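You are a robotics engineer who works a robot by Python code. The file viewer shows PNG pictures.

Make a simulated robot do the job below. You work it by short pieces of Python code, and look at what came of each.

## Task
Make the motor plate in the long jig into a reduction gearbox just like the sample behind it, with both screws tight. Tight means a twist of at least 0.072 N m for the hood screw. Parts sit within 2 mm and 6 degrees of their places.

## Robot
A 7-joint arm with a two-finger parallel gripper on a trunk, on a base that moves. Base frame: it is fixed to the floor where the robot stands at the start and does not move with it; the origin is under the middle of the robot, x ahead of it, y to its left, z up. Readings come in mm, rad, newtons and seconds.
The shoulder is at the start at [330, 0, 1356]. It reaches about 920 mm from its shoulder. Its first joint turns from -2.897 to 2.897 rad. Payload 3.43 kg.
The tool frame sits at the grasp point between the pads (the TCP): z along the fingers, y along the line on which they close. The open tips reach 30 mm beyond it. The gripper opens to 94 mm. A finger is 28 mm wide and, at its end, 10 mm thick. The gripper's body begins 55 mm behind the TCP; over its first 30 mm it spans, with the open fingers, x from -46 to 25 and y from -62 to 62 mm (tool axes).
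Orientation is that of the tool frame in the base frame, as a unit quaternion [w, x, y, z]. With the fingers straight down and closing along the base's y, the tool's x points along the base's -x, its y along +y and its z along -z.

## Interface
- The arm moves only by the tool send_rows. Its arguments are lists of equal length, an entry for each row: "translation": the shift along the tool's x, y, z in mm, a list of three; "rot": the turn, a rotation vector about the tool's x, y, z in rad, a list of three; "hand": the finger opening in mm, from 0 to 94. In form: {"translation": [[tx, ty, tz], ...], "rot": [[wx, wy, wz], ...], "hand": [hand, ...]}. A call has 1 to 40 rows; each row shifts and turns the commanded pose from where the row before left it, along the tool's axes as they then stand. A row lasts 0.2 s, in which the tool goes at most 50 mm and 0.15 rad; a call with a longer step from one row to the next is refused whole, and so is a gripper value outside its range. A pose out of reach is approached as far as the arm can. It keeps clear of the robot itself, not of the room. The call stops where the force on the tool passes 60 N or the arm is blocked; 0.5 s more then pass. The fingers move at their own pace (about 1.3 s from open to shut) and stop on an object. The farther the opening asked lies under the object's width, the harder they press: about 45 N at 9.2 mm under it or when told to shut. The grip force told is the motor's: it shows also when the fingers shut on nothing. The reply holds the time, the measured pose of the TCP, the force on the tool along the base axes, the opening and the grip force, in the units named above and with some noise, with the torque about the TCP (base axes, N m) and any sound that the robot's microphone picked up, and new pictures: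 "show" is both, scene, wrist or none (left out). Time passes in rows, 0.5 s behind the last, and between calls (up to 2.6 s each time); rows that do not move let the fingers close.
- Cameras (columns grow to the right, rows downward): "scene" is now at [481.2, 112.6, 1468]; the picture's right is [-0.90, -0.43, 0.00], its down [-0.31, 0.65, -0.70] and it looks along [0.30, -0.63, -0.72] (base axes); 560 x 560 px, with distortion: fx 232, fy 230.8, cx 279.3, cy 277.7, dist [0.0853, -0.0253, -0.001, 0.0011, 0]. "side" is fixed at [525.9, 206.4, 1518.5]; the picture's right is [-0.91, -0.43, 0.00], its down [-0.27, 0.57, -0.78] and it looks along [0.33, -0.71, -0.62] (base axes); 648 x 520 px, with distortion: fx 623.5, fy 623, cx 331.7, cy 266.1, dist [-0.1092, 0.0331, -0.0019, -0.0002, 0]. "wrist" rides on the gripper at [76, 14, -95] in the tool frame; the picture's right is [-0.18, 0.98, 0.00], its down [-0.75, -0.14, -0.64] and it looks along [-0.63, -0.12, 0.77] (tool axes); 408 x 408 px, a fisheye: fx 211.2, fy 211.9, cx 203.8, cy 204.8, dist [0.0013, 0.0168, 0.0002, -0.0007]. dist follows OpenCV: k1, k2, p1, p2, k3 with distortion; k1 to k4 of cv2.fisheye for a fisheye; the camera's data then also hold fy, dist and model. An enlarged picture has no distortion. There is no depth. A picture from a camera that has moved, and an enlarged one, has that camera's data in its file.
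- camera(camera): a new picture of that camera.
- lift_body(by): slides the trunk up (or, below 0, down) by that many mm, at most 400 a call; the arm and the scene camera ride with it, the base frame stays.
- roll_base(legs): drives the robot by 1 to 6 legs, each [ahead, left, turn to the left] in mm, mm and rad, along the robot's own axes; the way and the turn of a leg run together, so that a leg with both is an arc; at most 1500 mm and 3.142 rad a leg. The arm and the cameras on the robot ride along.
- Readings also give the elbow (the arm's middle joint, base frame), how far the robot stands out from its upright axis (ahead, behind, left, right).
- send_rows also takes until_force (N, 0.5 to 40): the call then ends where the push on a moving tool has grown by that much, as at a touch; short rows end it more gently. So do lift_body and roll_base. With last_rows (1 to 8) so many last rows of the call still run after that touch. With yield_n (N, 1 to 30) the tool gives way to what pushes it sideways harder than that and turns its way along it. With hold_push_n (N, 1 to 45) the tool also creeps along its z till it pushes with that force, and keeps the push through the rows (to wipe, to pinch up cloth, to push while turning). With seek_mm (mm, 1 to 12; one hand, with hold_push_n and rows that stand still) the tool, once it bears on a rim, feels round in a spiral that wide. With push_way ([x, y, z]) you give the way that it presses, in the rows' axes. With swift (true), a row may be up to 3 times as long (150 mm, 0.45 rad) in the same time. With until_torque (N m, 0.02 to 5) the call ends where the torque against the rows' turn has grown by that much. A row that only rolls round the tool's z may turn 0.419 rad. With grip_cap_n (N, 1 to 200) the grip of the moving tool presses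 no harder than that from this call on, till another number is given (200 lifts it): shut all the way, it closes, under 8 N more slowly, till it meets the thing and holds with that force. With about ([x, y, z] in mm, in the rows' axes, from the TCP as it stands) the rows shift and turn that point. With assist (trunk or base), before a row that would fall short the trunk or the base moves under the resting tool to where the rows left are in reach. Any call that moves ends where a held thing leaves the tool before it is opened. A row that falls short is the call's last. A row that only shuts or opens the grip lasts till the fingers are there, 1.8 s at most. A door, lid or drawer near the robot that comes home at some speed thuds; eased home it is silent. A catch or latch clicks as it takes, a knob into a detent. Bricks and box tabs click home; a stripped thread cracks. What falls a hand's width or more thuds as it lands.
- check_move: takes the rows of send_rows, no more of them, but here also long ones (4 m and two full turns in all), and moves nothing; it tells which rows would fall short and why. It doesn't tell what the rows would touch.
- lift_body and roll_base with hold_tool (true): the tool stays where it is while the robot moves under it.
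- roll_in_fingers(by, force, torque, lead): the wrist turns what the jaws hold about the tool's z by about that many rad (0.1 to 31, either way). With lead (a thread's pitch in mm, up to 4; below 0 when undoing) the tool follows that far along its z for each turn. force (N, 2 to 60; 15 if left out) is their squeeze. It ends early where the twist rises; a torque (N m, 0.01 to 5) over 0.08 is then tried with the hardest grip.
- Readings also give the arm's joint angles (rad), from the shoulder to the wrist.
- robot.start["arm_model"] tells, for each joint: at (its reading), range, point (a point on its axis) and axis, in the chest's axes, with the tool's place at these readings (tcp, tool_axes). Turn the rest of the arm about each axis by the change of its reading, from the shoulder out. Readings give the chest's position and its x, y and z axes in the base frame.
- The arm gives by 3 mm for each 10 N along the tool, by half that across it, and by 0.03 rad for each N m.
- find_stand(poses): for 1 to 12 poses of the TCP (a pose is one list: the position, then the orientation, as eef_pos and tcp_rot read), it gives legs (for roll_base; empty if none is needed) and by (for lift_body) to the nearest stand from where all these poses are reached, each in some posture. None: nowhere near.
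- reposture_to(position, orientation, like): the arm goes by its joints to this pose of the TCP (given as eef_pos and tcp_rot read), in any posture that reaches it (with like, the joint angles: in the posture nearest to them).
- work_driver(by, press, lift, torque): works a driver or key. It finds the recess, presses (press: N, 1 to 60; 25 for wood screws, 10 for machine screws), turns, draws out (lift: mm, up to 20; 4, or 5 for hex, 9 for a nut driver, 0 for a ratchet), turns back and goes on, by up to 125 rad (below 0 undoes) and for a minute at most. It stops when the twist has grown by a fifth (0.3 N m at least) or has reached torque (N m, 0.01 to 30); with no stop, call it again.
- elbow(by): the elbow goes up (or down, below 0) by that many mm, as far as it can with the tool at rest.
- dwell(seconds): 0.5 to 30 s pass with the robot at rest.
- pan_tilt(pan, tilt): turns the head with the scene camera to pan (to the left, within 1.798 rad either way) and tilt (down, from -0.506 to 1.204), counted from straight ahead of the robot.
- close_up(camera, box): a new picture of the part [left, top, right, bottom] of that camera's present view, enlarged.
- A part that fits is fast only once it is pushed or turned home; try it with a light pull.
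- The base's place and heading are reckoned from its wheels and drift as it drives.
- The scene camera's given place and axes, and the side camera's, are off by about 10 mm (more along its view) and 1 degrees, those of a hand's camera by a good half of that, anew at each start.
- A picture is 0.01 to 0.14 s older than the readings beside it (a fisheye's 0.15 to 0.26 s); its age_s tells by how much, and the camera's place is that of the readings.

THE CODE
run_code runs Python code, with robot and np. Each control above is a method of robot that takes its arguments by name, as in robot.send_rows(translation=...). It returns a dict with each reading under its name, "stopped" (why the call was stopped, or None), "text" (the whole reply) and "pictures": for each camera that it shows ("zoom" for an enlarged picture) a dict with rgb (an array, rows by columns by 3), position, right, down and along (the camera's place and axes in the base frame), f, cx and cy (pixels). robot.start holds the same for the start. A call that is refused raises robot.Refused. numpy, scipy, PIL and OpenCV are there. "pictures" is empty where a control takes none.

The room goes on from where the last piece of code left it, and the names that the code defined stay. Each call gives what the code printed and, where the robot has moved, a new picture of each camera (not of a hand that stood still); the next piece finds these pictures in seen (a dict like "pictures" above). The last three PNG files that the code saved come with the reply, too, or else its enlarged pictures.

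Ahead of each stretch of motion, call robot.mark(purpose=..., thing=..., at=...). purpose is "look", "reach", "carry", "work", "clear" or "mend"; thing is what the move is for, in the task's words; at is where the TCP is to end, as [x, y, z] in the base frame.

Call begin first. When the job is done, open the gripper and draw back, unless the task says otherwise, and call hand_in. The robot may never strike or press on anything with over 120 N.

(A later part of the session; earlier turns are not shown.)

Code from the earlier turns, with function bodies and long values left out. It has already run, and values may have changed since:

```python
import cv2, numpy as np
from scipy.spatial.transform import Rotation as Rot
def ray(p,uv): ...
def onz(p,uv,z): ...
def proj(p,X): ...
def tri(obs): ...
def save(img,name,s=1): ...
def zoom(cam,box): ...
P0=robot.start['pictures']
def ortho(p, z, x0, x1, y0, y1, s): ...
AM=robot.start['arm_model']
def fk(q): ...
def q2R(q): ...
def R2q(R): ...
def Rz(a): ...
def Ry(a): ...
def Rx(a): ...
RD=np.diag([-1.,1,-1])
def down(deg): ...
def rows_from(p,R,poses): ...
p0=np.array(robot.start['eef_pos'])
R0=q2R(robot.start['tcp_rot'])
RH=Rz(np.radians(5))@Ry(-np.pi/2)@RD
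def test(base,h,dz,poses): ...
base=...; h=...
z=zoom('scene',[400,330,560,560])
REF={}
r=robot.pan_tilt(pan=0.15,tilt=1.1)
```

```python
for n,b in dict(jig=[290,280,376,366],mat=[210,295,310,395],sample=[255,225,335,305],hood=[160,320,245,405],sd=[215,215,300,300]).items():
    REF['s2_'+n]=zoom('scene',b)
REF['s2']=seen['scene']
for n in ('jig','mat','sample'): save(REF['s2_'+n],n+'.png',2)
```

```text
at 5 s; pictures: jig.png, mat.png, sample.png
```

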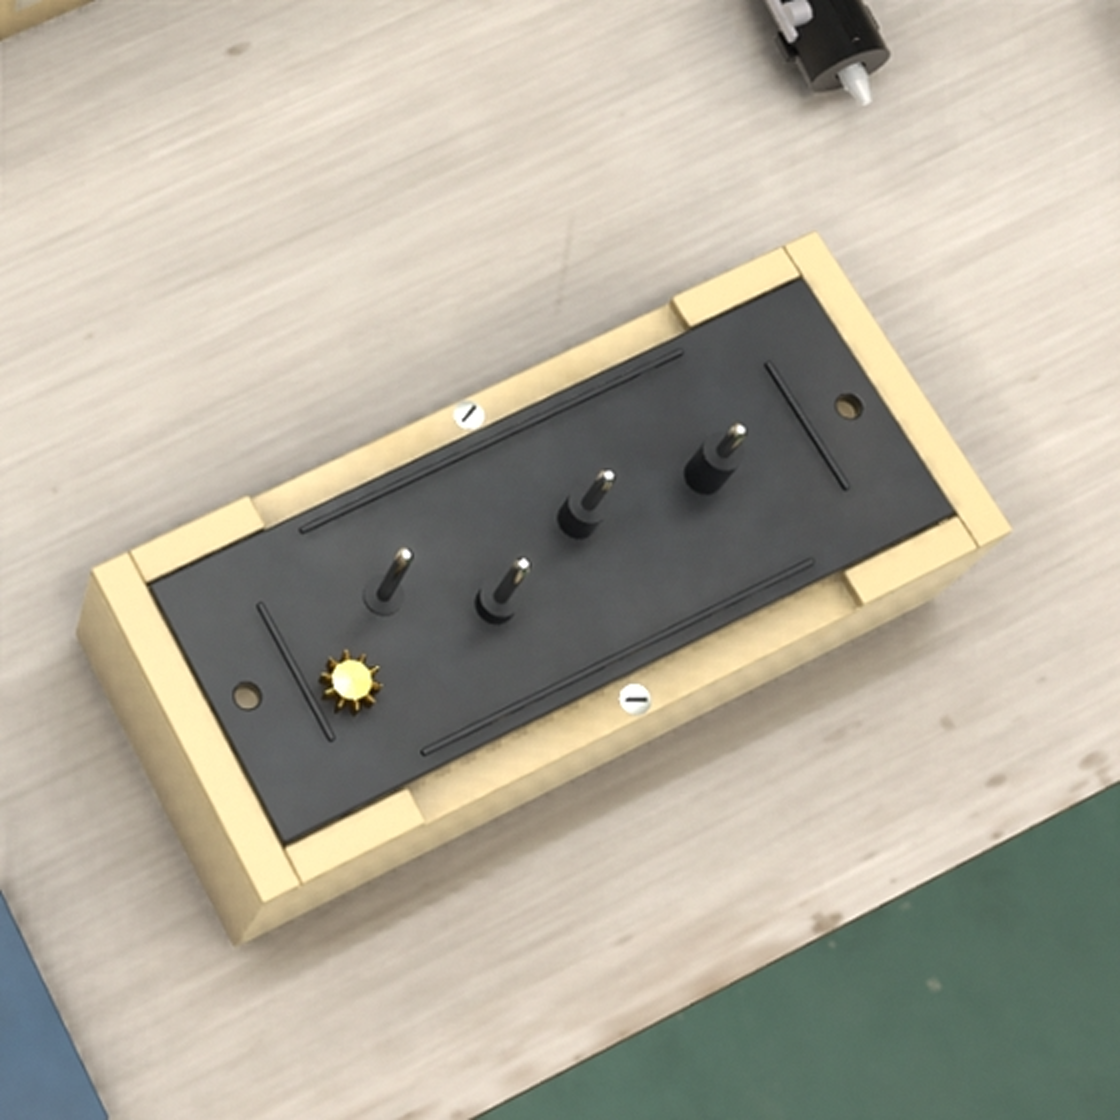

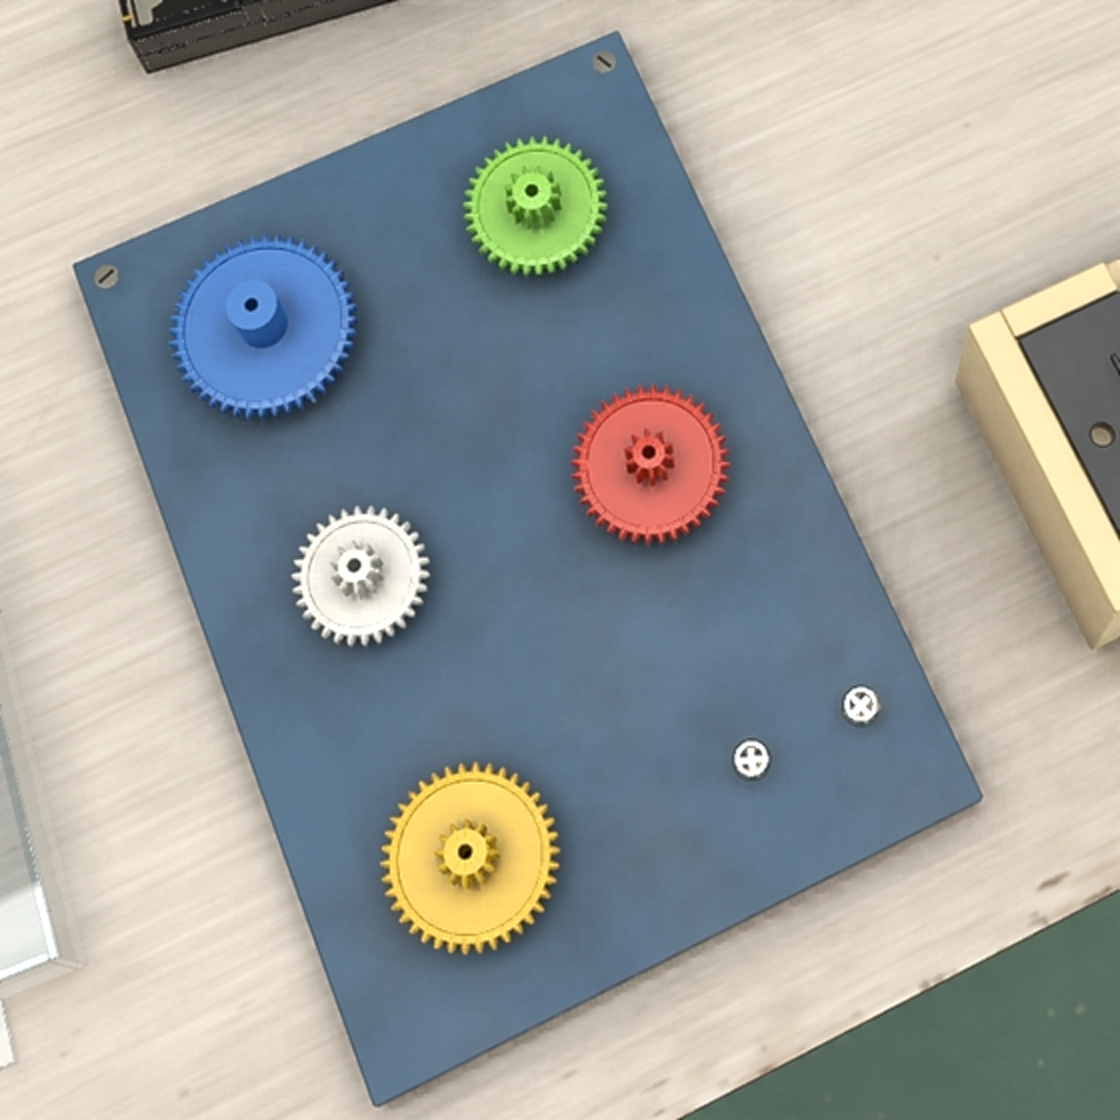

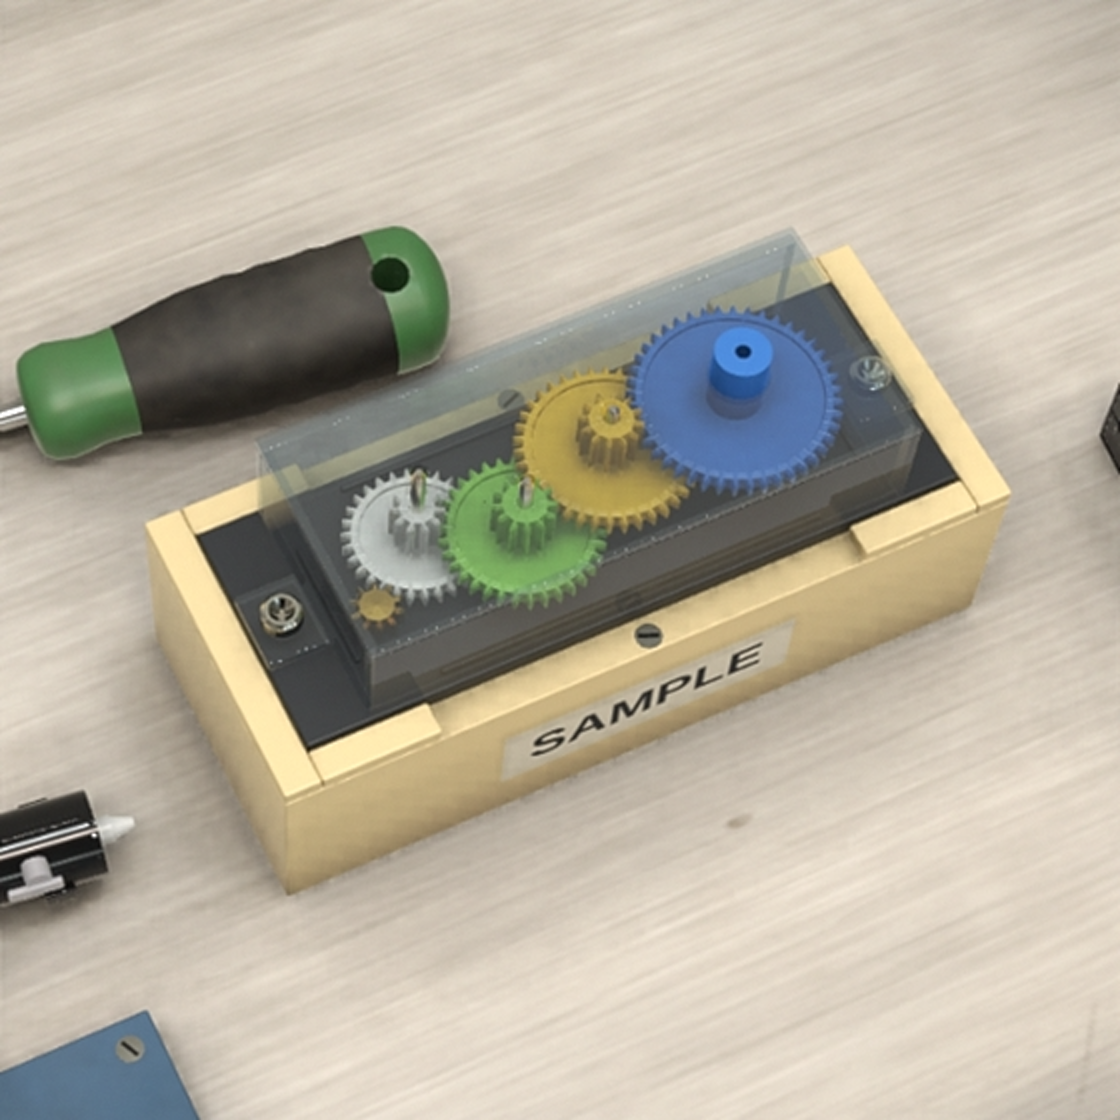

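```python
for n in ('jig','mat','sample'): save(REF[n],n+'.png',2)
```

```text
at 5 s; pictures: jig.png, mat.png, sample.png
```

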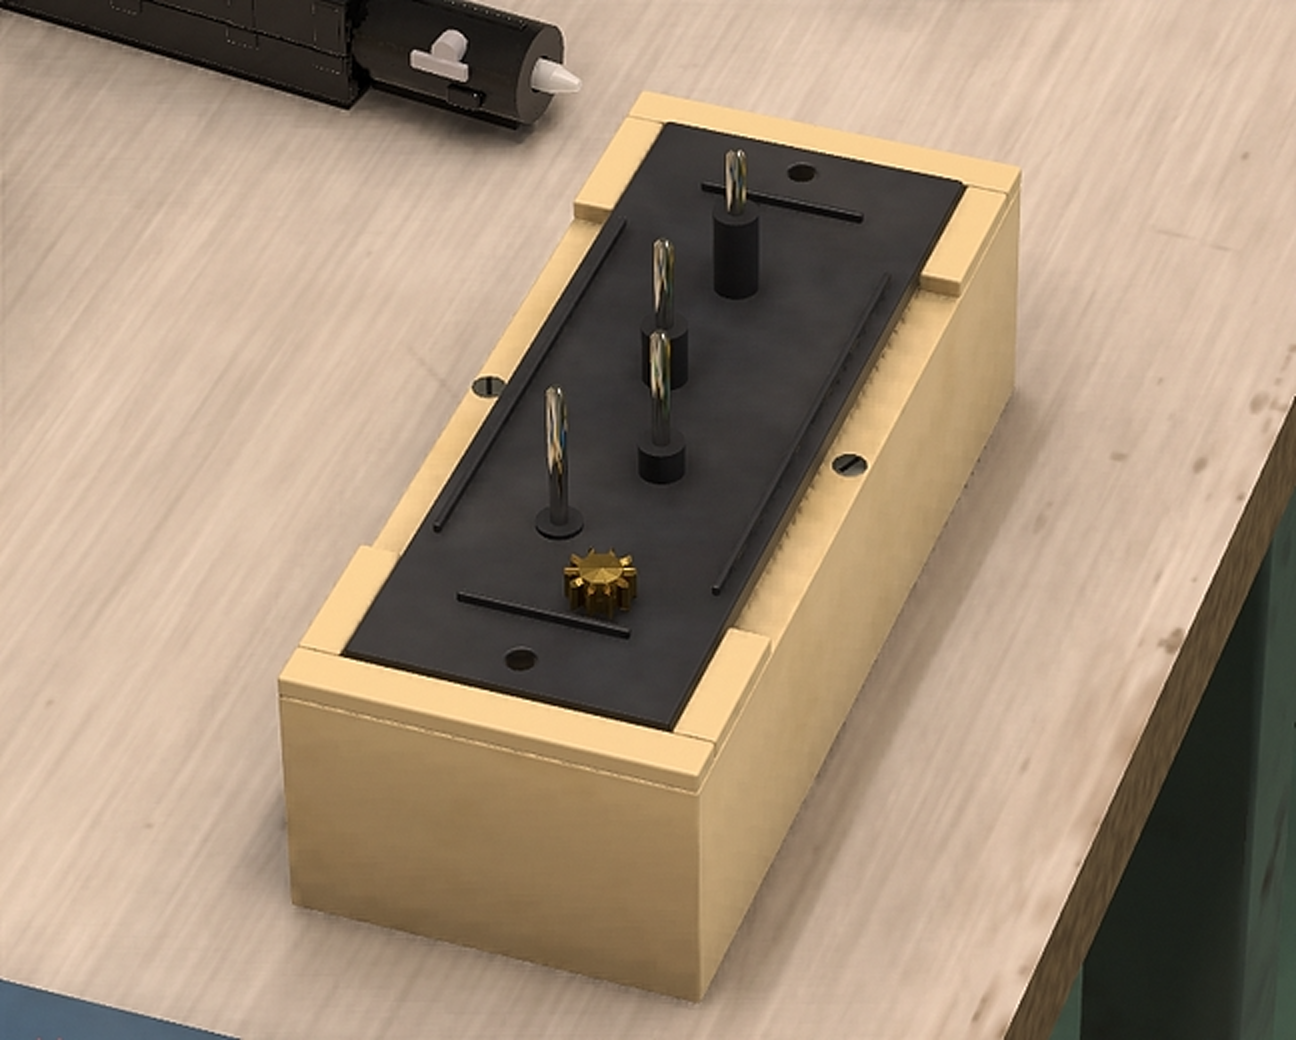

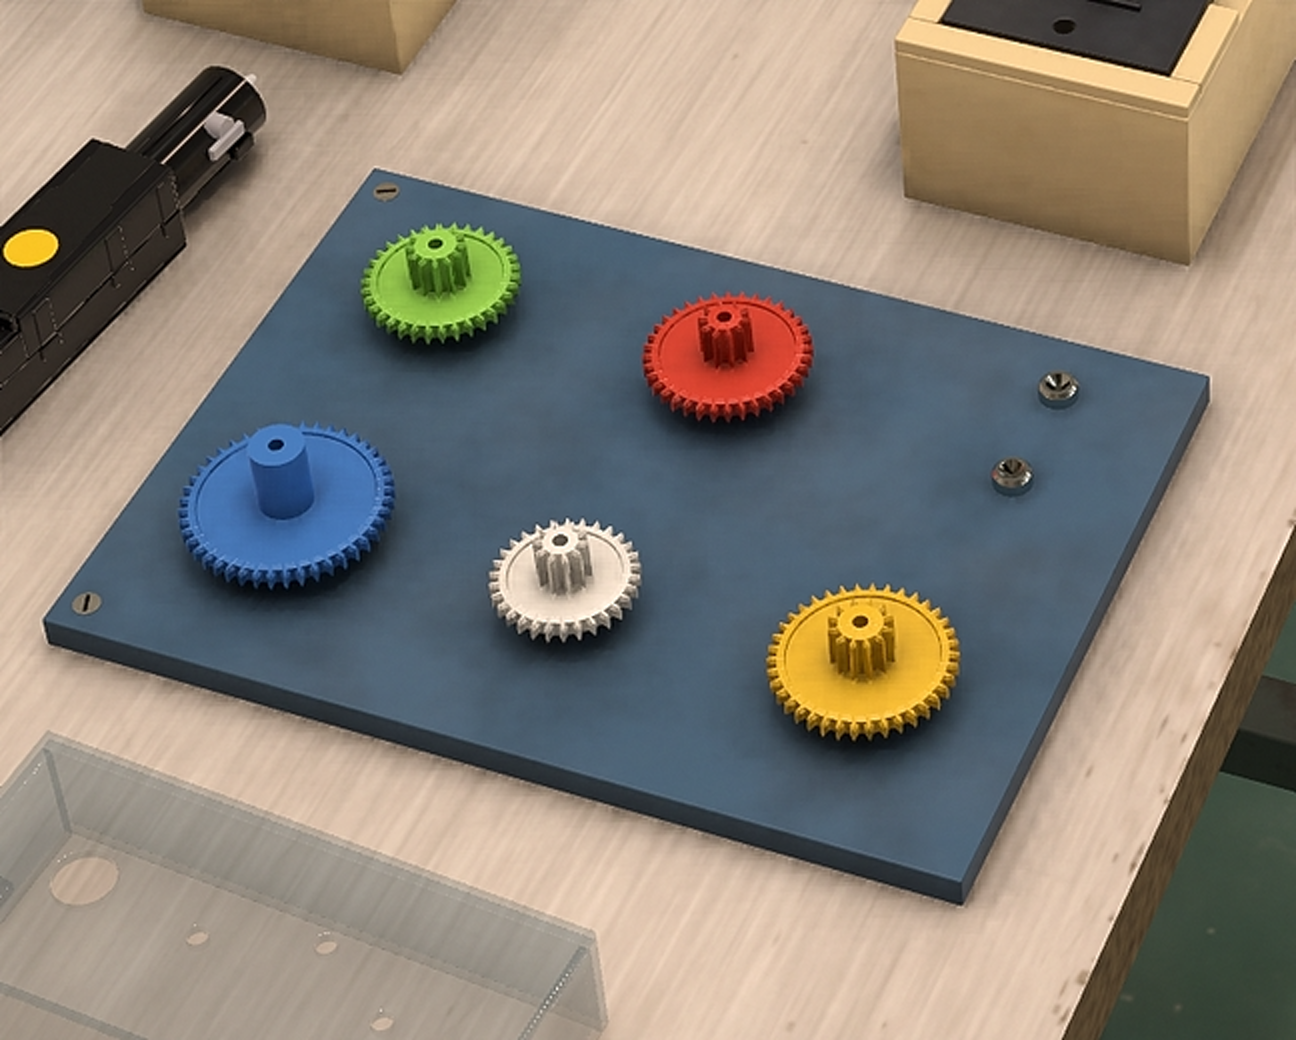

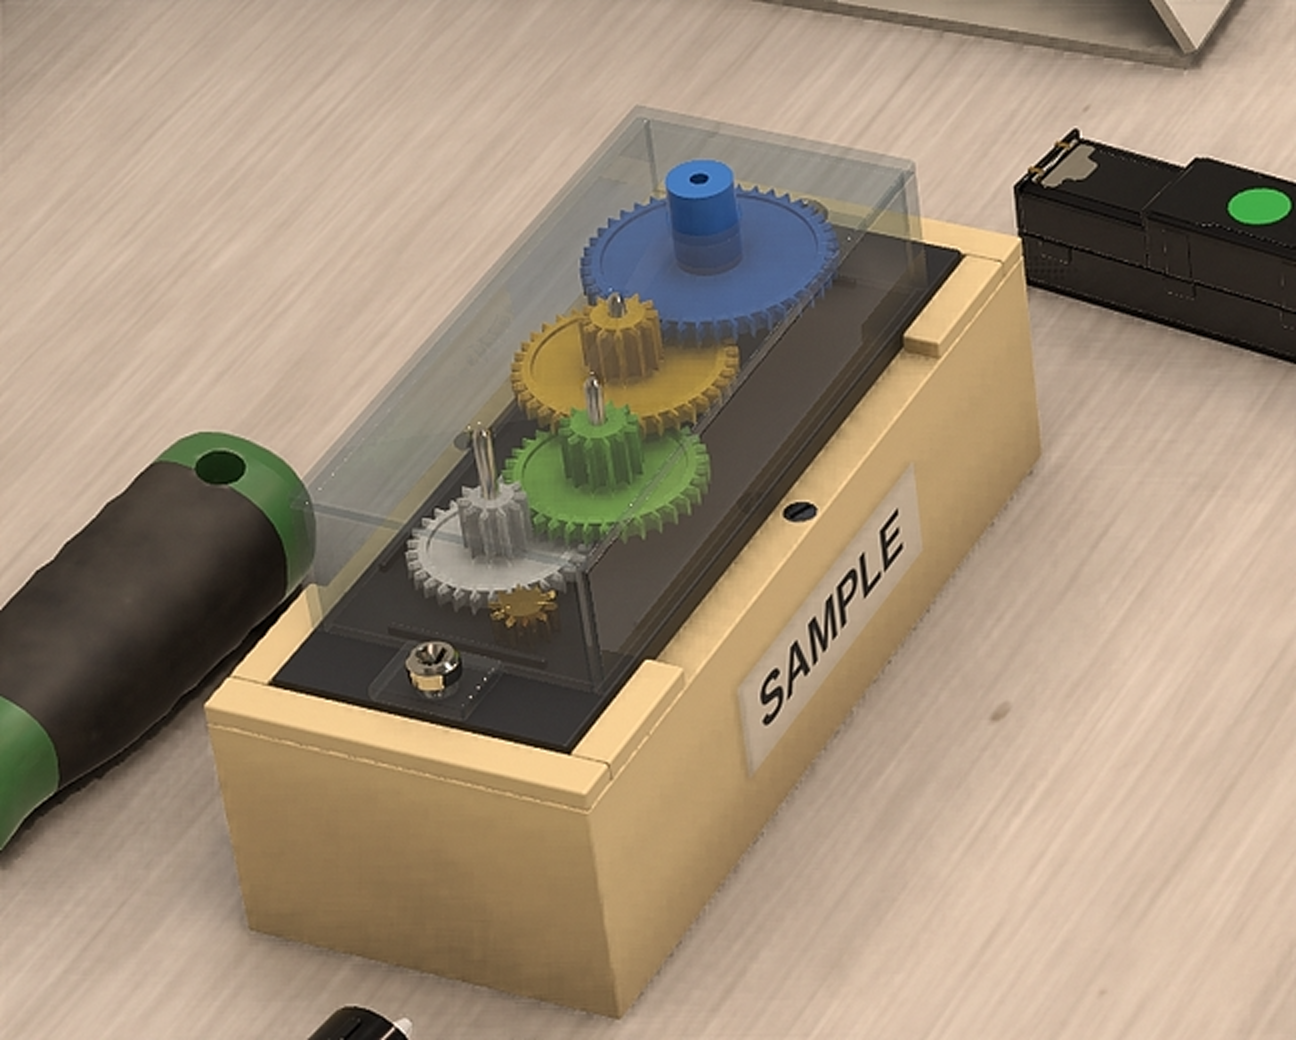

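```python
from scipy.optimize import least_squares
OBS=[]
def add(g,p,pts,s=2,sig=1.0):
    cam={k:v for k,v in p.items() if k!='rgb'}
    for n,uv in pts.items(): OBS.append(dict(g=g,p=cam,n=n,uv=(np.array(uv,float)+0.5)/s-0.5,sig=sig))
add('side',REF['jig'],dict(h1=(521,658),h2=(801,172),js1=(488,386),js2=(850,464),pin1=(555,390),pin2=(659,334),pin3=(663,242),pin4=(735,153),pinion=(601,568),
  jA=(279,680),jB=(699,778),jC=(1020,168),jD=(644,92),jBb=(700,1001),r1a=(460,595),r1b=(628,631),r2a=(703,185),r2b=(861,215),r3a=(437,526),r3b=(624,220),r4a=(716,589),r4b=(888,275)))
add('s2',REF['s2_jig'],dict(h1=(247,696),h2=(849,406),js1=(469,414),js2=(635,699),pin1=(404,553),pin2=(523,564),pin3=(607,475),pin4=(738,430),pinion=(352,679),
  jA=(92,571),jB=(264,902),jC=(1013,531),jD=(816,233),jBb=(238,946),r1a=(261,604),r1b=(332,739),r2a=(769,363),r2b=(847,487),r3a=(301,529),r3b=(683,351),r4a=(423,751),r4b=(813,562)))
add('side',REF['mat'],dict(white=(561,540),green=(436,243),yellow=(860,621),blue=(276,444),red=(724,317),ms1=(86,603),ms2=(385,191),mA=(963,883),mB=(1210,377),mC=(375,168),mD=(44,622),scr1=(1012,468),scr2=(1058,381)))
add('s2',REF['s2_mat'],dict(white=(354,565),green=(531,190),yellow=(465,852),blue=(251,304),red=(649,452),ms1=(106,276),ms2=(604,61),mA=(375,1105),mB=(983,797),mC=(618,31),mD=(73,264),scr1=(751,758),scr2=(861,704)))
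add('side',REF['sample'],dict(Sblue=(699,178),Sjs2=(800,511),SA=(206,704),SB=(588,795),SC=(1020,238),SBb=(621,1018),Sscr=(433,655),ShA=(293,495),ShB=(584,567),ShC=(914,161),ShD=(638,105)))
add('s2',REF['s2_sample'],dict(Sblue=(743,351),Sjs2=(649,635),SA=(146,523),SB=(288,796),SC=(1010,493),SBb=(289,894),Sscr=(280,608),ShA=(254,440),ShB=(370,655),ShC=(924,429),ShD=(793,227)))
LEVEL=[['mA','mB','mC','mD','ms1','ms2'],['jA','jB','jC','jD','SA','SB','SC'],['h1','h2'],['js1','js2','Sjs2'],['jBb','SBb'],['pin1','pin2','pin3','pin4'],['r1a','r1b','r2a','r2b','r3a','r3b','r4a','r4b'],['ShA','ShB','ShC','ShD'],['white','green','yellow','red'],['scr1','scr2']]
from scipy.sparse import lil_matrix
WP={}  # wrist group -> (tcp,R)
Rt=q2R(robot.start['tcp_rot']);W=P0['wrist']
HE0=(np.array([76,14,-95.]),Rt.T@np.array([W['right'],W['down'],W['along']]).T)
def camdir(p,uv):
    q=dict(p);q.update(right=[1,0,0],down=[0,1,0],along=[0,0,1]);return ray(q,uv)[0]
def BA(verbose=True):
    global PT,GC,HE
    from collections import Counter
    cnt=Counter(n for n,g in set((o['n'],o['g']) for o in OBS))
    obs=[o for o in OBS if cnt[o['n']]>1]
    names=list(dict.fromkeys(o['n'] for o in obs));gs=list(dict.fromkeys(o['g'] for o in obs))
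    X0=np.array([tri([(o['p'],o['uv']) for o in obs if o['n']==n])[0] for n in names])
    ni=np.array([names.index(o['n']) for o in obs]);gi=np.array([gs.index(o['g']) for o in obs])
    D=np.array([camdir(o['p'],o['uv']) for o in obs]);w=np.array([o['p']['f']/o['sig']/0.6 for o in obs])
    gp={o['g']:o['p'] for o in obs}
    def cams(x):
        he=(HE0[0]+x[:3],Rot.from_rotvec(x[3:6]/1000).as_matrix()@HE0[1]);out=[]
        for k,g in enumerate(gs):
            d=x[6+6*k:12+6*k];dR=Rot.from_rotvec(d[3:]/1000).as_matrix()
            if g in WP:
                t,R=WP[g];R=dR@R;out.append((t+d[:3]+R@he[0],R@he[1]))
            else:
                p=gp[g];out.append((p['position']+d[:3],dR@np.array([p['right'],p['down'],p['along']]).T))
        return he,out
    n0=6+6*len(gs)
    pri=np.concatenate([[5]*3+[10]*3]+[([0.15]*3+[0.7]*3 if g in WP else [12]*3+[18]*3) for g in gs])
    def res(x):
        he,c=cams(x);X=x[n0:].reshape(-1,3)
        Cp=np.array([a for a,b in c])[gi];CR=np.array([b for a,b in c])[gi]
        v=np.einsum('nij,ni->nj',CR,X[ni]-Cp);v/=np.linalg.norm(v,axis=1)[:,None]
        r=[((v-D)*w[:,None]).ravel(),x[:n0]/pri]
        for L in LEVEL:
            z=np.array([X[names.index(n),2] for n in L if n in names])
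            if len(z)>1:r.append((z-z.mean())/0.15)
        return np.concatenate(r)
    s=least_squares(res,np.r_[np.zeros(n0),X0.ravel()],method='lm')
    HE,c=cams(s.x);GC=dict(zip(gs,c));PT=dict(zip(names,s.x[n0:].reshape(-1,3)))
    e=np.linalg.norm(s.fun[:3*len(obs)].reshape(-1,3),axis=1)
    print('rms',np.sqrt((e**2).mean()),'worst',[(obs[i]['g'],obs[i]['n'],round(e[i],1)) for i in np.argsort(-e)[:5]])
    print('HE',s.x[:6])
    for k,g in enumerate(gs):print(g,s.x[6+6*k:12+6*k])
    if verbose:
        for n in names:print(n,PT[n])
def fix(p,g):
    q=dict(p);t,R=GC[g];q.update(position=t,right=R[:,0],down=R[:,1],along=R[:,2]);return q
BA()
```

```text
rms 0.6519234532305793 worst [('s2', 'ShA', np.float64(1.7)), ('side', 'ShA', np.float64(1.7)), ('side', 'ShB', np.float64(1.5)), ('s2', 'ShC', np.float64(1.3)), ('s2', 'ShB', np.float64(1.3))]
HE [0. 0. 0. 0. 0. 0.]
side [ 1.8   0.24 -0.05  7.7   0.69 -5.27]
s2 [-1.8  -0.24  0.04  1.17  3.6   7.68]
h1 [ 878.97 -473.19  855.01]
h2 [ 891.98 -610.8   854.96]
js1 [ 917.75 -539.15  850.06]
js2 [ 853.62 -545.4   850.09]
pin1 [ 888.53 -506.05  882.9 ]
pin2 [ 879.32 -526.23  882.92]
pin3 [ 889.45 -548.85  882.92]
pin4 [ 889.03 -576.48  882.91]
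pinion [ 873.94 -492.25  861.07]
jA [ 912.65 -454.29  853.04]
jB [ 842.2  -461.36  852.98]
jC [ 858.29 -630.18  853.02]
jD [ 928.43 -623.2   853.01]
jBb [ 842.21 -461.67  804.13]
r1a [ 894.47 -482.44  855.83]
r1b [ 865.74 -485.23  855.94]
r2a [ 905.52 -599.29  855.83]
r2b [ 876.79 -602.24  855.91]
r3a [ 905.63 -496.07  855.9 ]
r3b [ 913.68 -584.1   855.86]
r4a [ 857.52 -500.72  855.89]
r4b [ 865.56 -588.58  855.91]
white [ 912.86 -304.81  834.41]
green [ 984.6  -369.45  834.42]
yellow [ 845.87 -311.18  834.43]
blue [ 978.05 -298.54  840.4 ]
red [ 914.63 -376.2   834.39]
ms1 [1006.95 -263.92  812.1 ]
ms2 [1019.58 -398.07  812.07]
mA [ 805.69 -276.52  812.03]
mB [ 819.75 -423.87  812.03]
mC [1026.22 -403.97  812.05]
mD [1012.39 -256.46  812.  ]
scr1 [ 845.08 -376.81  816.71]
scr2 [ 847.65 -404.48  816.71]
Sblue [1090.98 -557.26  890.23]
Sjs2 [1055.6  -525.8   850.04]
SA [1114.97 -435.24  853.03]
SB [1044.28 -442.12  852.94]
SC [1060.26 -610.2   853.03]
SBb [1044.55 -441.87  804.11]
Sscr [1081.23 -453.72  861.46]
ShA [1108.82 -458.4   882.44]
ShB [1054.45 -463.06  882.24]
ShC [1065.91 -587.41  882.34]
ShD [1120.71 -582.21  882.34]
at 5 s; pictures: none, as the robot has not moved
```

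```python
np.set_printoptions(precision=4)
for i in range(4):
    r=robot.camera(camera='wrist');p=r['pictures']['wrist'];print(r.keys(),r['text'],p['position'],p['right'],p['along'])
for i in range(3):
    p=zoom('wrist',[100,100,300,300]);print(p['position'],p['right'],p['along'],p['f'],p['cx'],p['cy'])
np.set_printoptions(precision=2)
REF['fL']=zoom('wrist',[80,150,180,250]);REF['fR']=zoom('wrist',[235,125,335,225])
save(np.hstack([REF['fL']['rgb'],REF['fR']['rgb']]),'f.png',2)
```

```text
dict_keys(['stopped', 'text', 'taken', 'pictures']) taken [ 411.5 -806.5 1265.4] [ 0.6348  0.7726 -0.0007] [ 0.4954 -0.4077 -0.7671]
dict_keys(['stopped', 'text', 'taken', 'pictures']) taken [ 411.5 -806.5 1265.4] [ 0.6348  0.7726 -0.0007] [ 0.4954 -0.4077 -0.7671]
dict_keys(['stopped', 'text', 'taken', 'pictures']) taken [ 411.5 -806.5 1265.4] [ 0.6348  0.7726 -0.0007] [ 0.4954 -0.4077 -0.7671]
dict_keys(['stopped', 'text', 'taken', 'pictures']) taken [ 411.5 -806.5 1265.4] [ 0.6348  0.7726 -0.0007] [ 0.4954 -0.4077 -0.7671]
[ 411.5 -806.5 1265.4] [ 0.6348  0.7726 -0.0007] [ 0.4954 -0.4077 -0.7671] 363.4 213.0 215.3
[ 411.5 -806.5 1265.4] [ 0.6348  0.7726 -0.0007] [ 0.4954 -0.4077 -0.7671] 363.4 213.0 215.3
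[ 411.5 -806.5 1265.4] [ 0.6348  0.7726 -0.0007] [ 0.4954 -0.4077 -0.7671] 363.4 213.0 215.3
at 5 s; pictures: f.png
```

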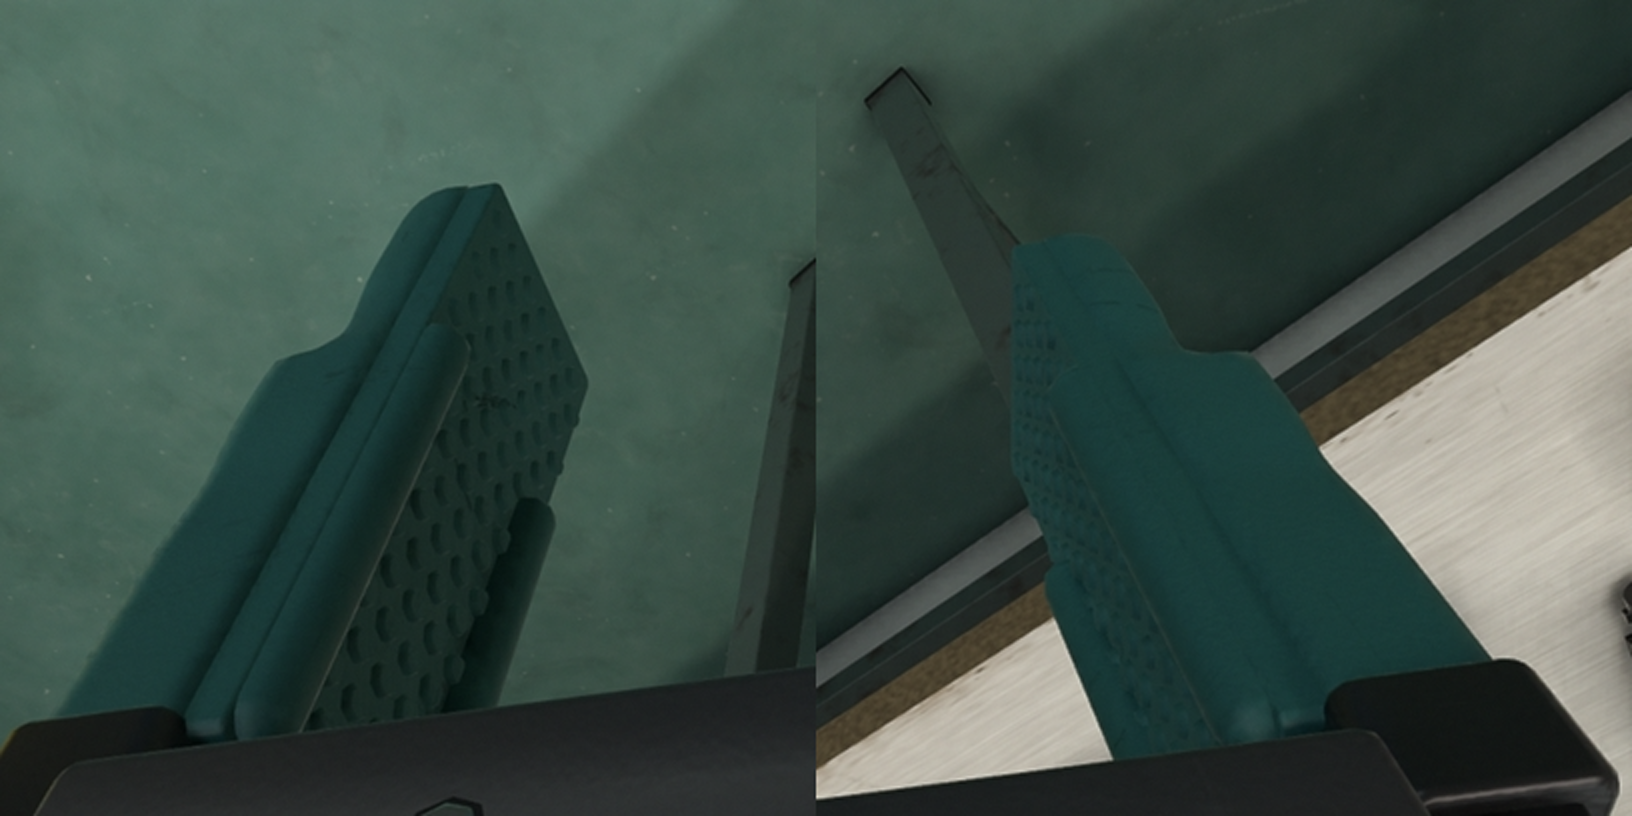

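```python
from scipy.interpolate import PchipInterpolator, CubicSpline
from scipy.spatial.transform import Slerp
LOG=[]
def campose(p):
    R=np.array([p['right'],p['down'],p['along']]).T@HE0[1].T
    R=Rot.from_matrix(R).as_matrix()
    return np.array(p['position'])-R@HE0[0],R
def now():
    return campose(robot.camera(camera='wrist')['pictures']['wrist'])
def yaw(R): return np.degrees(Rot.from_matrix(R@RD.T).as_euler('ZYX'))
HAND=94.
def rep(r):
    p,R=now();LOG.append((r,p,R))
    print('t',r['time'],'stop',r['stopped'],'| eef',r['eef_pos'],'cam-tcp',p,'ypr',yaw(R),'F',r['wrist_force'],'T',r['ft_torque'],'open',r['opening'],r['finger_force'])
    ex={k:v for k,v in r.items() if k not in robot.start}
    if ex:print('   ',ex)
    return r
def plan(wps,v=46,w=0.14,acc=2,start=None,blend=40):
    p,R=start or now()
    P=[p]+[np.array(a,float) for a,b in wps];Rs=[R]
    for a,b in wps:Rs.append(Rs[-1] if b is None else b)
    d=[max(np.linalg.norm(P[i+1]-P[i])/v,Rot.from_matrix(Rs[i].T@Rs[i+1]).magnitude()/w,1e-3) for i in range(len(wps))]
    s=np.r_[0,np.cumsum(d)];P=np.array(P)
    n=int(np.ceil(s[-1]+acc));wt=np.minimum(1,np.minimum(np.arange(1,n+1),np.arange(n,0,-1))/(acc+1))
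    while wt.sum()<s[-1]:
        n+=1;wt=np.minimum(1,np.minimum(np.arange(1,n+1),np.arange(n,0,-1))/(acc+1))
    ss=np.minimum(np.cumsum(wt)/wt.sum()*s[-1],s[-1])
    lin=lambda t:np.array([np.interp(t,s,P[:,k]) for k in range(3)])
    sl=Slerp(s,Rot.from_matrix(Rs));out=[]
    for t in ss:
        x=lin(t)
        for i in range(1,len(s)-1):
            a=d[i-1]*min(0.5,blend/max(np.linalg.norm(P[i]-P[i-1]),1e-3));b=d[i]*min(0.5,blend/max(np.linalg.norm(P[i+1]-P[i]),1e-3))
            if s[i]-a<t<s[i]+b:
                u=(t-s[i]+a)/(a+b);x=(1-u)**2*lin(s[i]-a)+2*u*(1-u)*P[i]+u*u*lin(s[i]+b)
        out.append((x,sl(t).as_matrix()))
    T,W=rows_from(p,R,out)
    if max(np.linalg.norm(T,axis=1))>49.5: return plan(wps,v*0.93,w,acc,(p,R),blend)
    return T,W
def go(wps,hand=None,v=46,w=0.14,acc=2,blend=40,hand_from=0,tail=0,check=True,**kw):
    global HAND
    T,W=plan(wps,v,w,acc,blend=blend)
    T+= [[0,0,0]]*tail;W+=[[0,0,0]]*tail
    H=[HAND if (hand is None or i<hand_from) else hand for i in range(len(T))];HAND=H[-1]
    for i in range(0,len(T),40):
        a=dict(translation=T[i:i+40],rot=W[i:i+40],hand=H[i:i+40])
        if check:
            c=robot.check_move(**a)['text']
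            if 'every row' not in c: raise Exception(c)
        r=robot.send_rows(**a,**kw)
        if r['stopped']:break
    return rep(r)
def wcam(p):
    t,R=campose(p);q=dict(p);Rc=R@HE[1];q.update(position=t+R@HE[0],right=Rc[:,0],down=Rc[:,1],along=Rc[:,2]);return q
def look(cam,X,half):
    p=robot.camera(camera=cam)['pictures'][cam]
    q=wcam(p) if cam=='wrist' else fix(p,'side') if cam=='side' else p
    u,v=proj(q,X);a=half*p['rgb'].shape[1]/p['rgb'].shape[0]
    return zoom(cam,[max(0,u-a),max(0,v-half),min(p['rgb'].shape[1],u+a),min(p['rgb'].shape[0],v+half)])
def mosaic(ps,name,s=2,cols=2):
    ims=[cv2.resize(p['rgb'] if isinstance(p,dict) else p,None,fx=s,fy=s,interpolation=cv2.INTER_CUBIC) for p in ps]
    h=max(i.shape[0] for i in ims);w=max(i.shape[1] for i in ims);rows=-(-len(ims)//cols)
    M=np.zeros((h*rows,w*min(cols,len(ims)),3),np.uint8)
    for k,i in enumerate(ims):M[k//cols*h:k//cols*h+i.shape[0],k%cols*w:k%cols*w+i.shape[1]]=i
    save(M,name)
robot.mark(purpose='reach',thing='white gear',at=[913,-305,857])
r=go([((740,-790,1080),down(0)),((885,-545,975),down(45))],blend=150)
print(r['joint angles'],r['elbow'],r['chest position'])
A=look('wrist',(PT['h1']+PT['pin2'])/2,45);B=look('wrist',(PT['h2']+PT['pin3'])/2,55)
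mosaic([A,B],'w.png')
```

```text
t 8.8 stop None | eef [887.8, -543.9, 974.2] cam-tcp [ 886.44 -543.88  974.97] ypr [45.12  0.16  0.11] F [-0.2, -0.1, -0.1] T [0.04, 0.0, 0.02] open 94.1 0.1
    {"joints allow a turn about the tool's z of": [2.967, -3.665]}
[0.836, 1.157, -1.923, 2.257, 1.037, -1.583, 0.202] [623.9, -767.5, 1192.7] [516.0, -448.5, 1356.5]
at 9 s; pictures: scene, wrist, side, w.png
```

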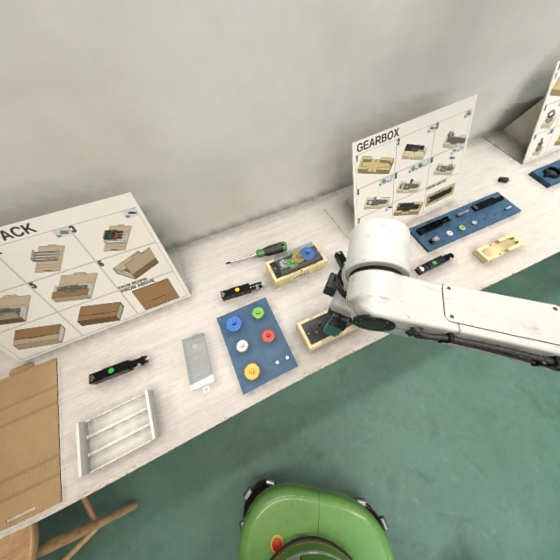

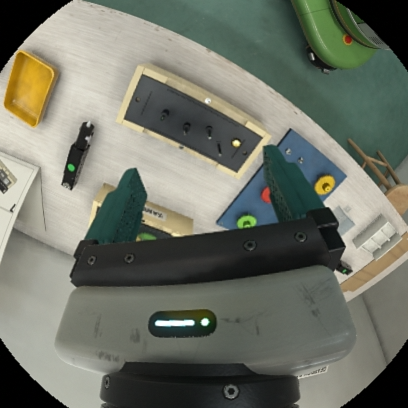

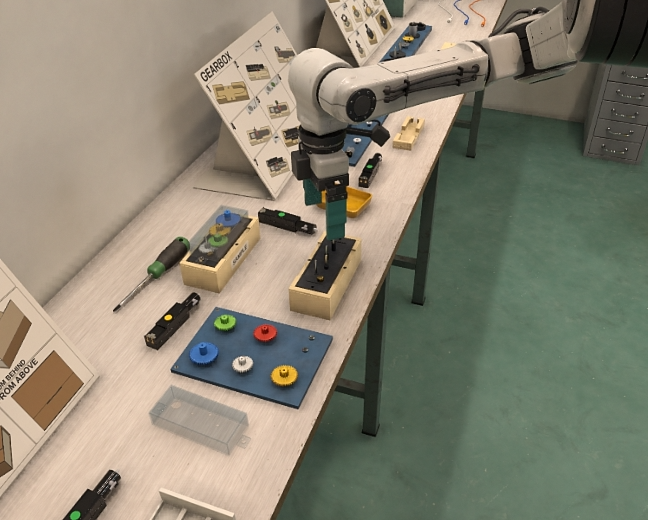

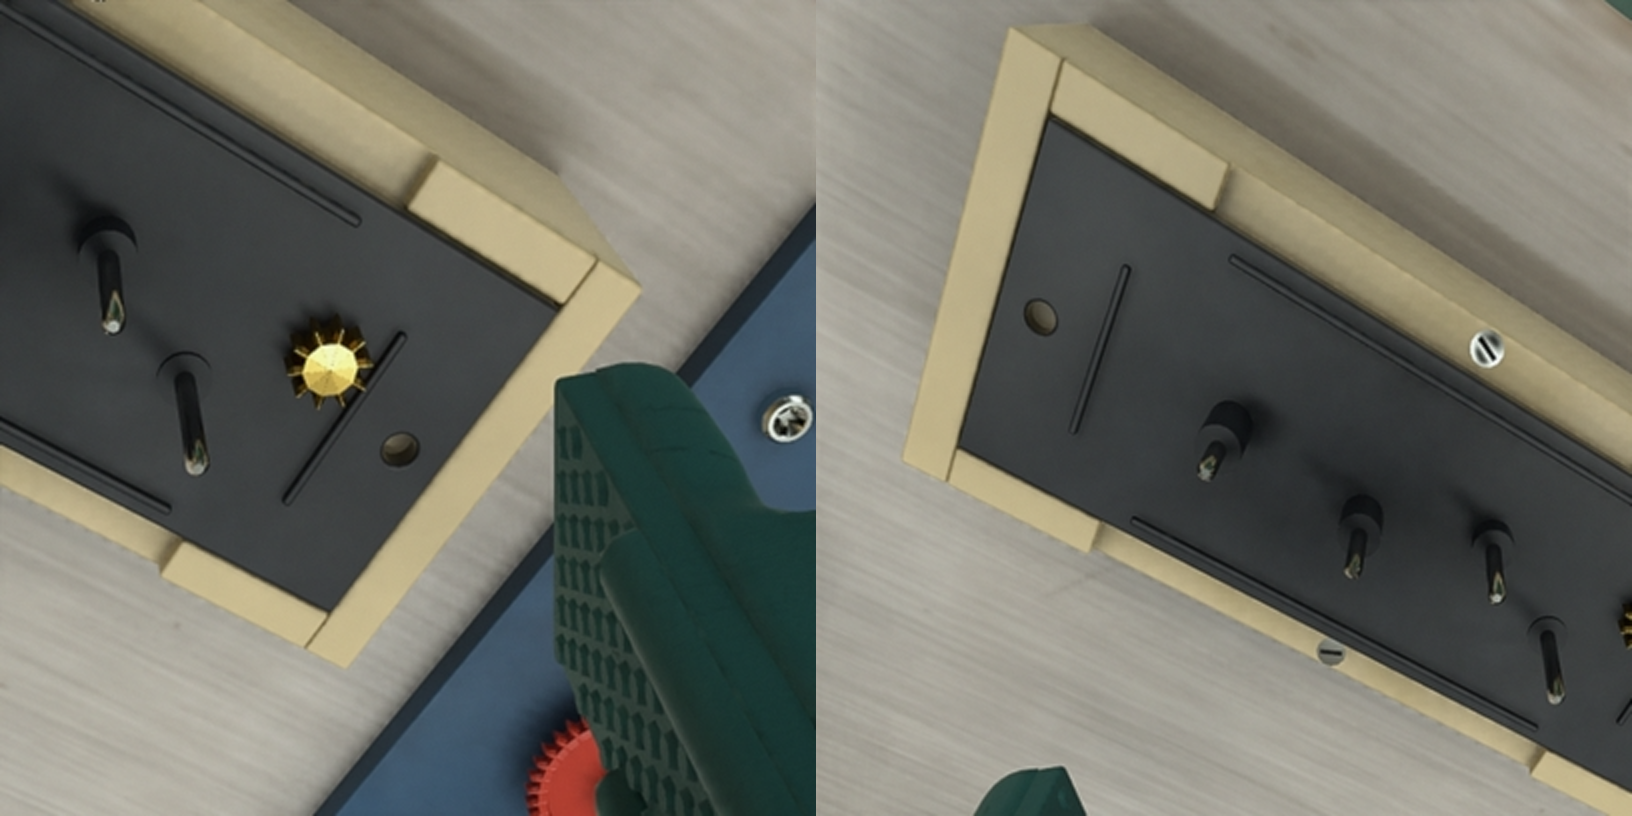

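```python
def addw(g,p,pts,off=(0,0),s=2,sig=1.0):
    WP[g]=campose(p);add(g,p,{k:np.array(v)-off for k,v in pts.items()},s,sig)
addw('w1',A,dict(h1=(400,449),pinion=(329,370),jB=(641,289),jA=(346,667),r1a=(287,501),r1b=(403,335),r4a=(358,222),r3a=(169,511),pin1=(197,465),pin2=(114,325)))
addw('w1',B,dict(h2=(1041,317),js2=(1487,349),js1=(1331,652),jC=(1010,28),jD=(903,459),r2a=(1074,431),r2b=(1127,267),r4b=(1231,259),r3b=(1133,521),r3a=(1537,728),pin4=(1206,471),pin3=(1352,570),pin2=(1497,597),pin1=(1557,697)),off=(816,0))
A=look('wrist',(PT['scr1']+PT['yellow'])/2,50);B=look('wrist',(PT['green']+PT['SB'])/2,50)
Cc=look('side',now()[0],70)
mosaic([A,B],'w.png');save(Cc,'s.png',2);REF['hand1']=(Cc,now())
```

```text
at 9 s; pictures: w.png, s.png
```

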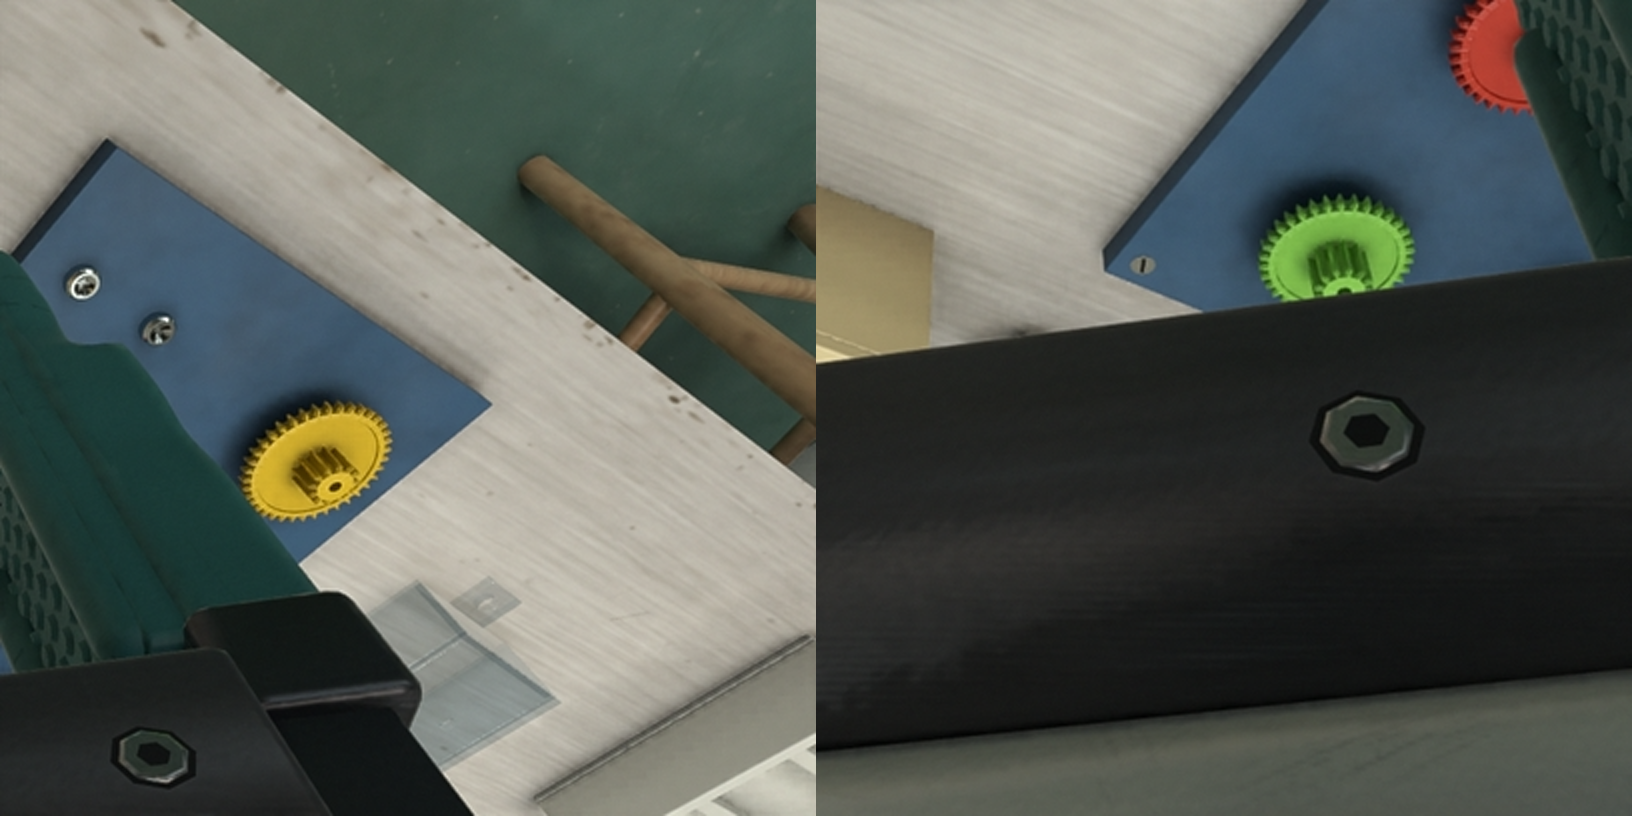

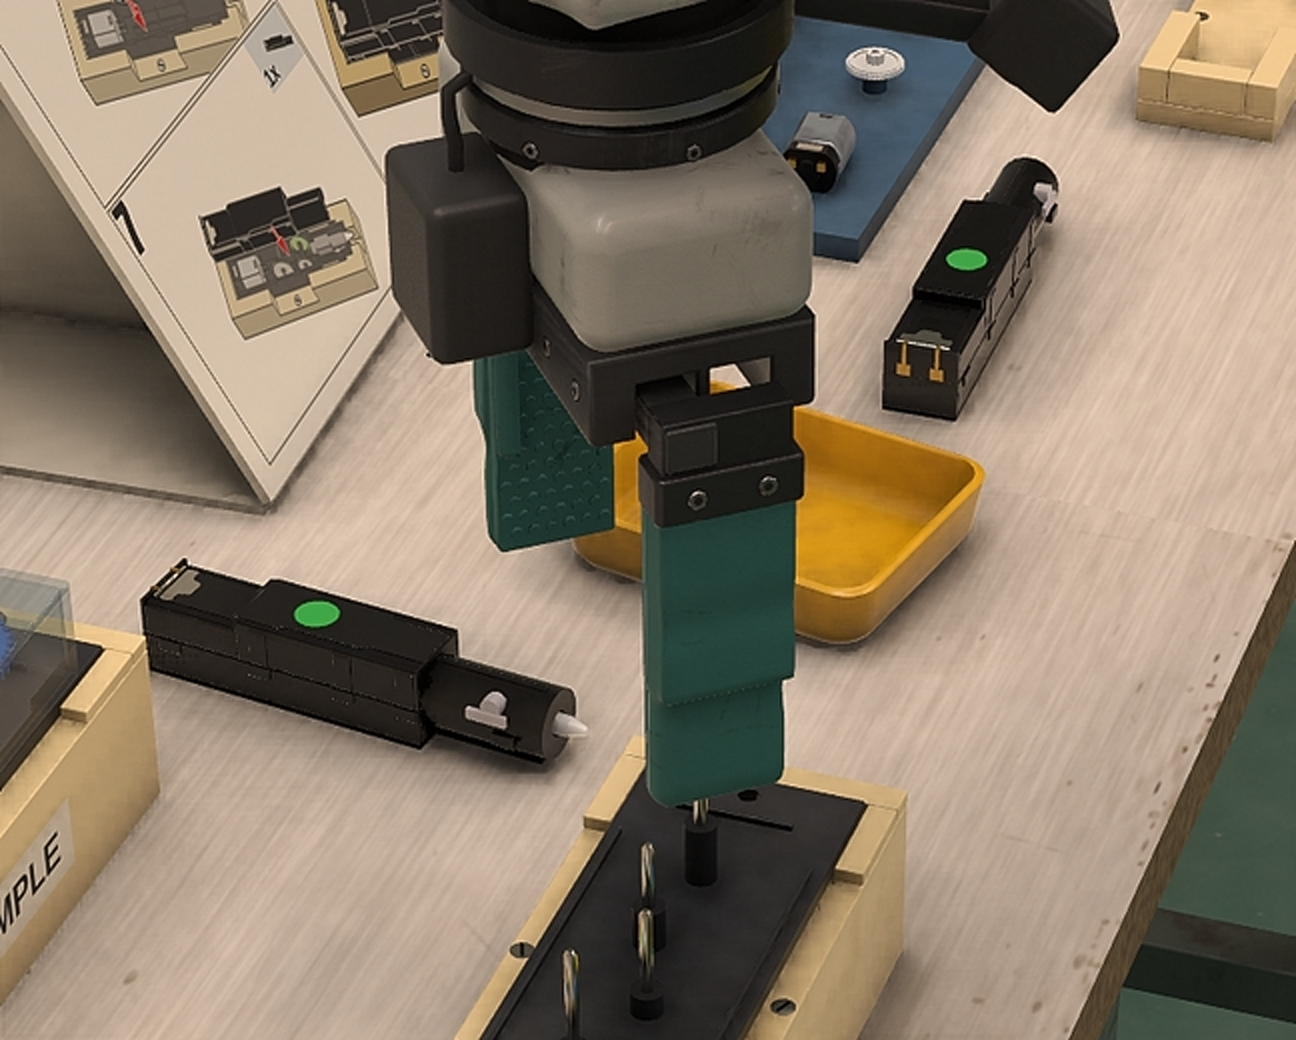

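```python
addw('w1',A,dict(mB=(117,144),mA=(492,404),yellow=(335,487),scr1=(159,332),scr2=(85,286)))
addw('w1',B,dict(ms2=(1142,265),mC=(1105,269),green=(1344,293),SBb=(934,231)),off=(816,0))
BA(False)
for n in ('white','pin1','h1','h2','mA'):print(n,PT[n])
def toolcam(p):
    q=dict(p);q.update(position=HE[0],right=HE[1][:,0],down=HE[1][:,1],along=HE[1][:,2]);return q
def U(uv,s=2,off=(0,0)): return (np.array(uv,float)-off+0.5)/s-0.5
def onplane(p,uv,ax,val):
    d=ray(p,uv);o=np.array(p['position']);return (o+d*((val-o[ax])/d[:,ax])[:,None]).squeeze()
def fingers():
    print(onz(toolcam(REF['fL']),U([(499,181),(589,383)]),30),onz(toolcam(REF['fR']),U([(1013,247),(1012,466)],off=(816,0)),30))
fingers()
```

```text
rms 0.737450733294625 worst [('s2', 'ShA', np.float64(1.8)), ('w1', 'jB', np.float64(1.7)), ('side', 'ShA', np.float64(1.7)), ('side', 'ShB', np.float64(1.6)), ('s2', 'pin1', np.float64(1.6))]
HE [ 0.02 -0.12 -1.72 -7.98  6.84 -0.08]
side [-0.73  5.65 -4.72  6.2  -0.39 -5.38]
s2 [ 0.27 -5.1  -5.2  -1.89  2.12  7.2 ]
w1 [ 0.   -0.    0.    0.    0.05  0.  ]
white [ 918.63 -310.63  817.4 ]
pin1 [ 893.59 -515.86  867.02]
h1 [ 884.04 -482.38  838.5 ]
h2 [ 897.37 -623.01  838.46]
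mA [ 809.4  -281.76  794.55]
[[ 15.69 -44.74  30.  ]
 [ -9.62 -44.79  30.  ]] [[ 15.4   43.17  30.  ]
 [-10.17  43.11  30.  ]]
at 9 s; pictures: none, as the robot has not moved
```

```python
r=go([((910,-370,935),down(80)),((917,-309,882),down(90))],hand=30,blend=60)
A=look('wrist',PT['white'],45);B=look('wrist',(PT['scr1']+PT['red'])/2,70);Cc=look('wrist',(PT['yellow']+PT['mA'])/2,50);D=look('wrist',(PT['green']+PT['blue'])/2,70)
mosaic([A,B,Cc,D],'w.png')
```

```text
t 11.0 stop None | eef [917.8, -309.9, 882.0] cam-tcp [ 918.01 -310.13  882.83] ypr [89.71 -0.15 -0.14] F [0.3, 0.0, -0.4] T [0.0, 0.01, -0.02] open 30.0 0.2
    {"joints allow a turn about the tool's z of": [3.84, -3.316]}
at 11 s; pictures: scene, wrist, side, w.png
```

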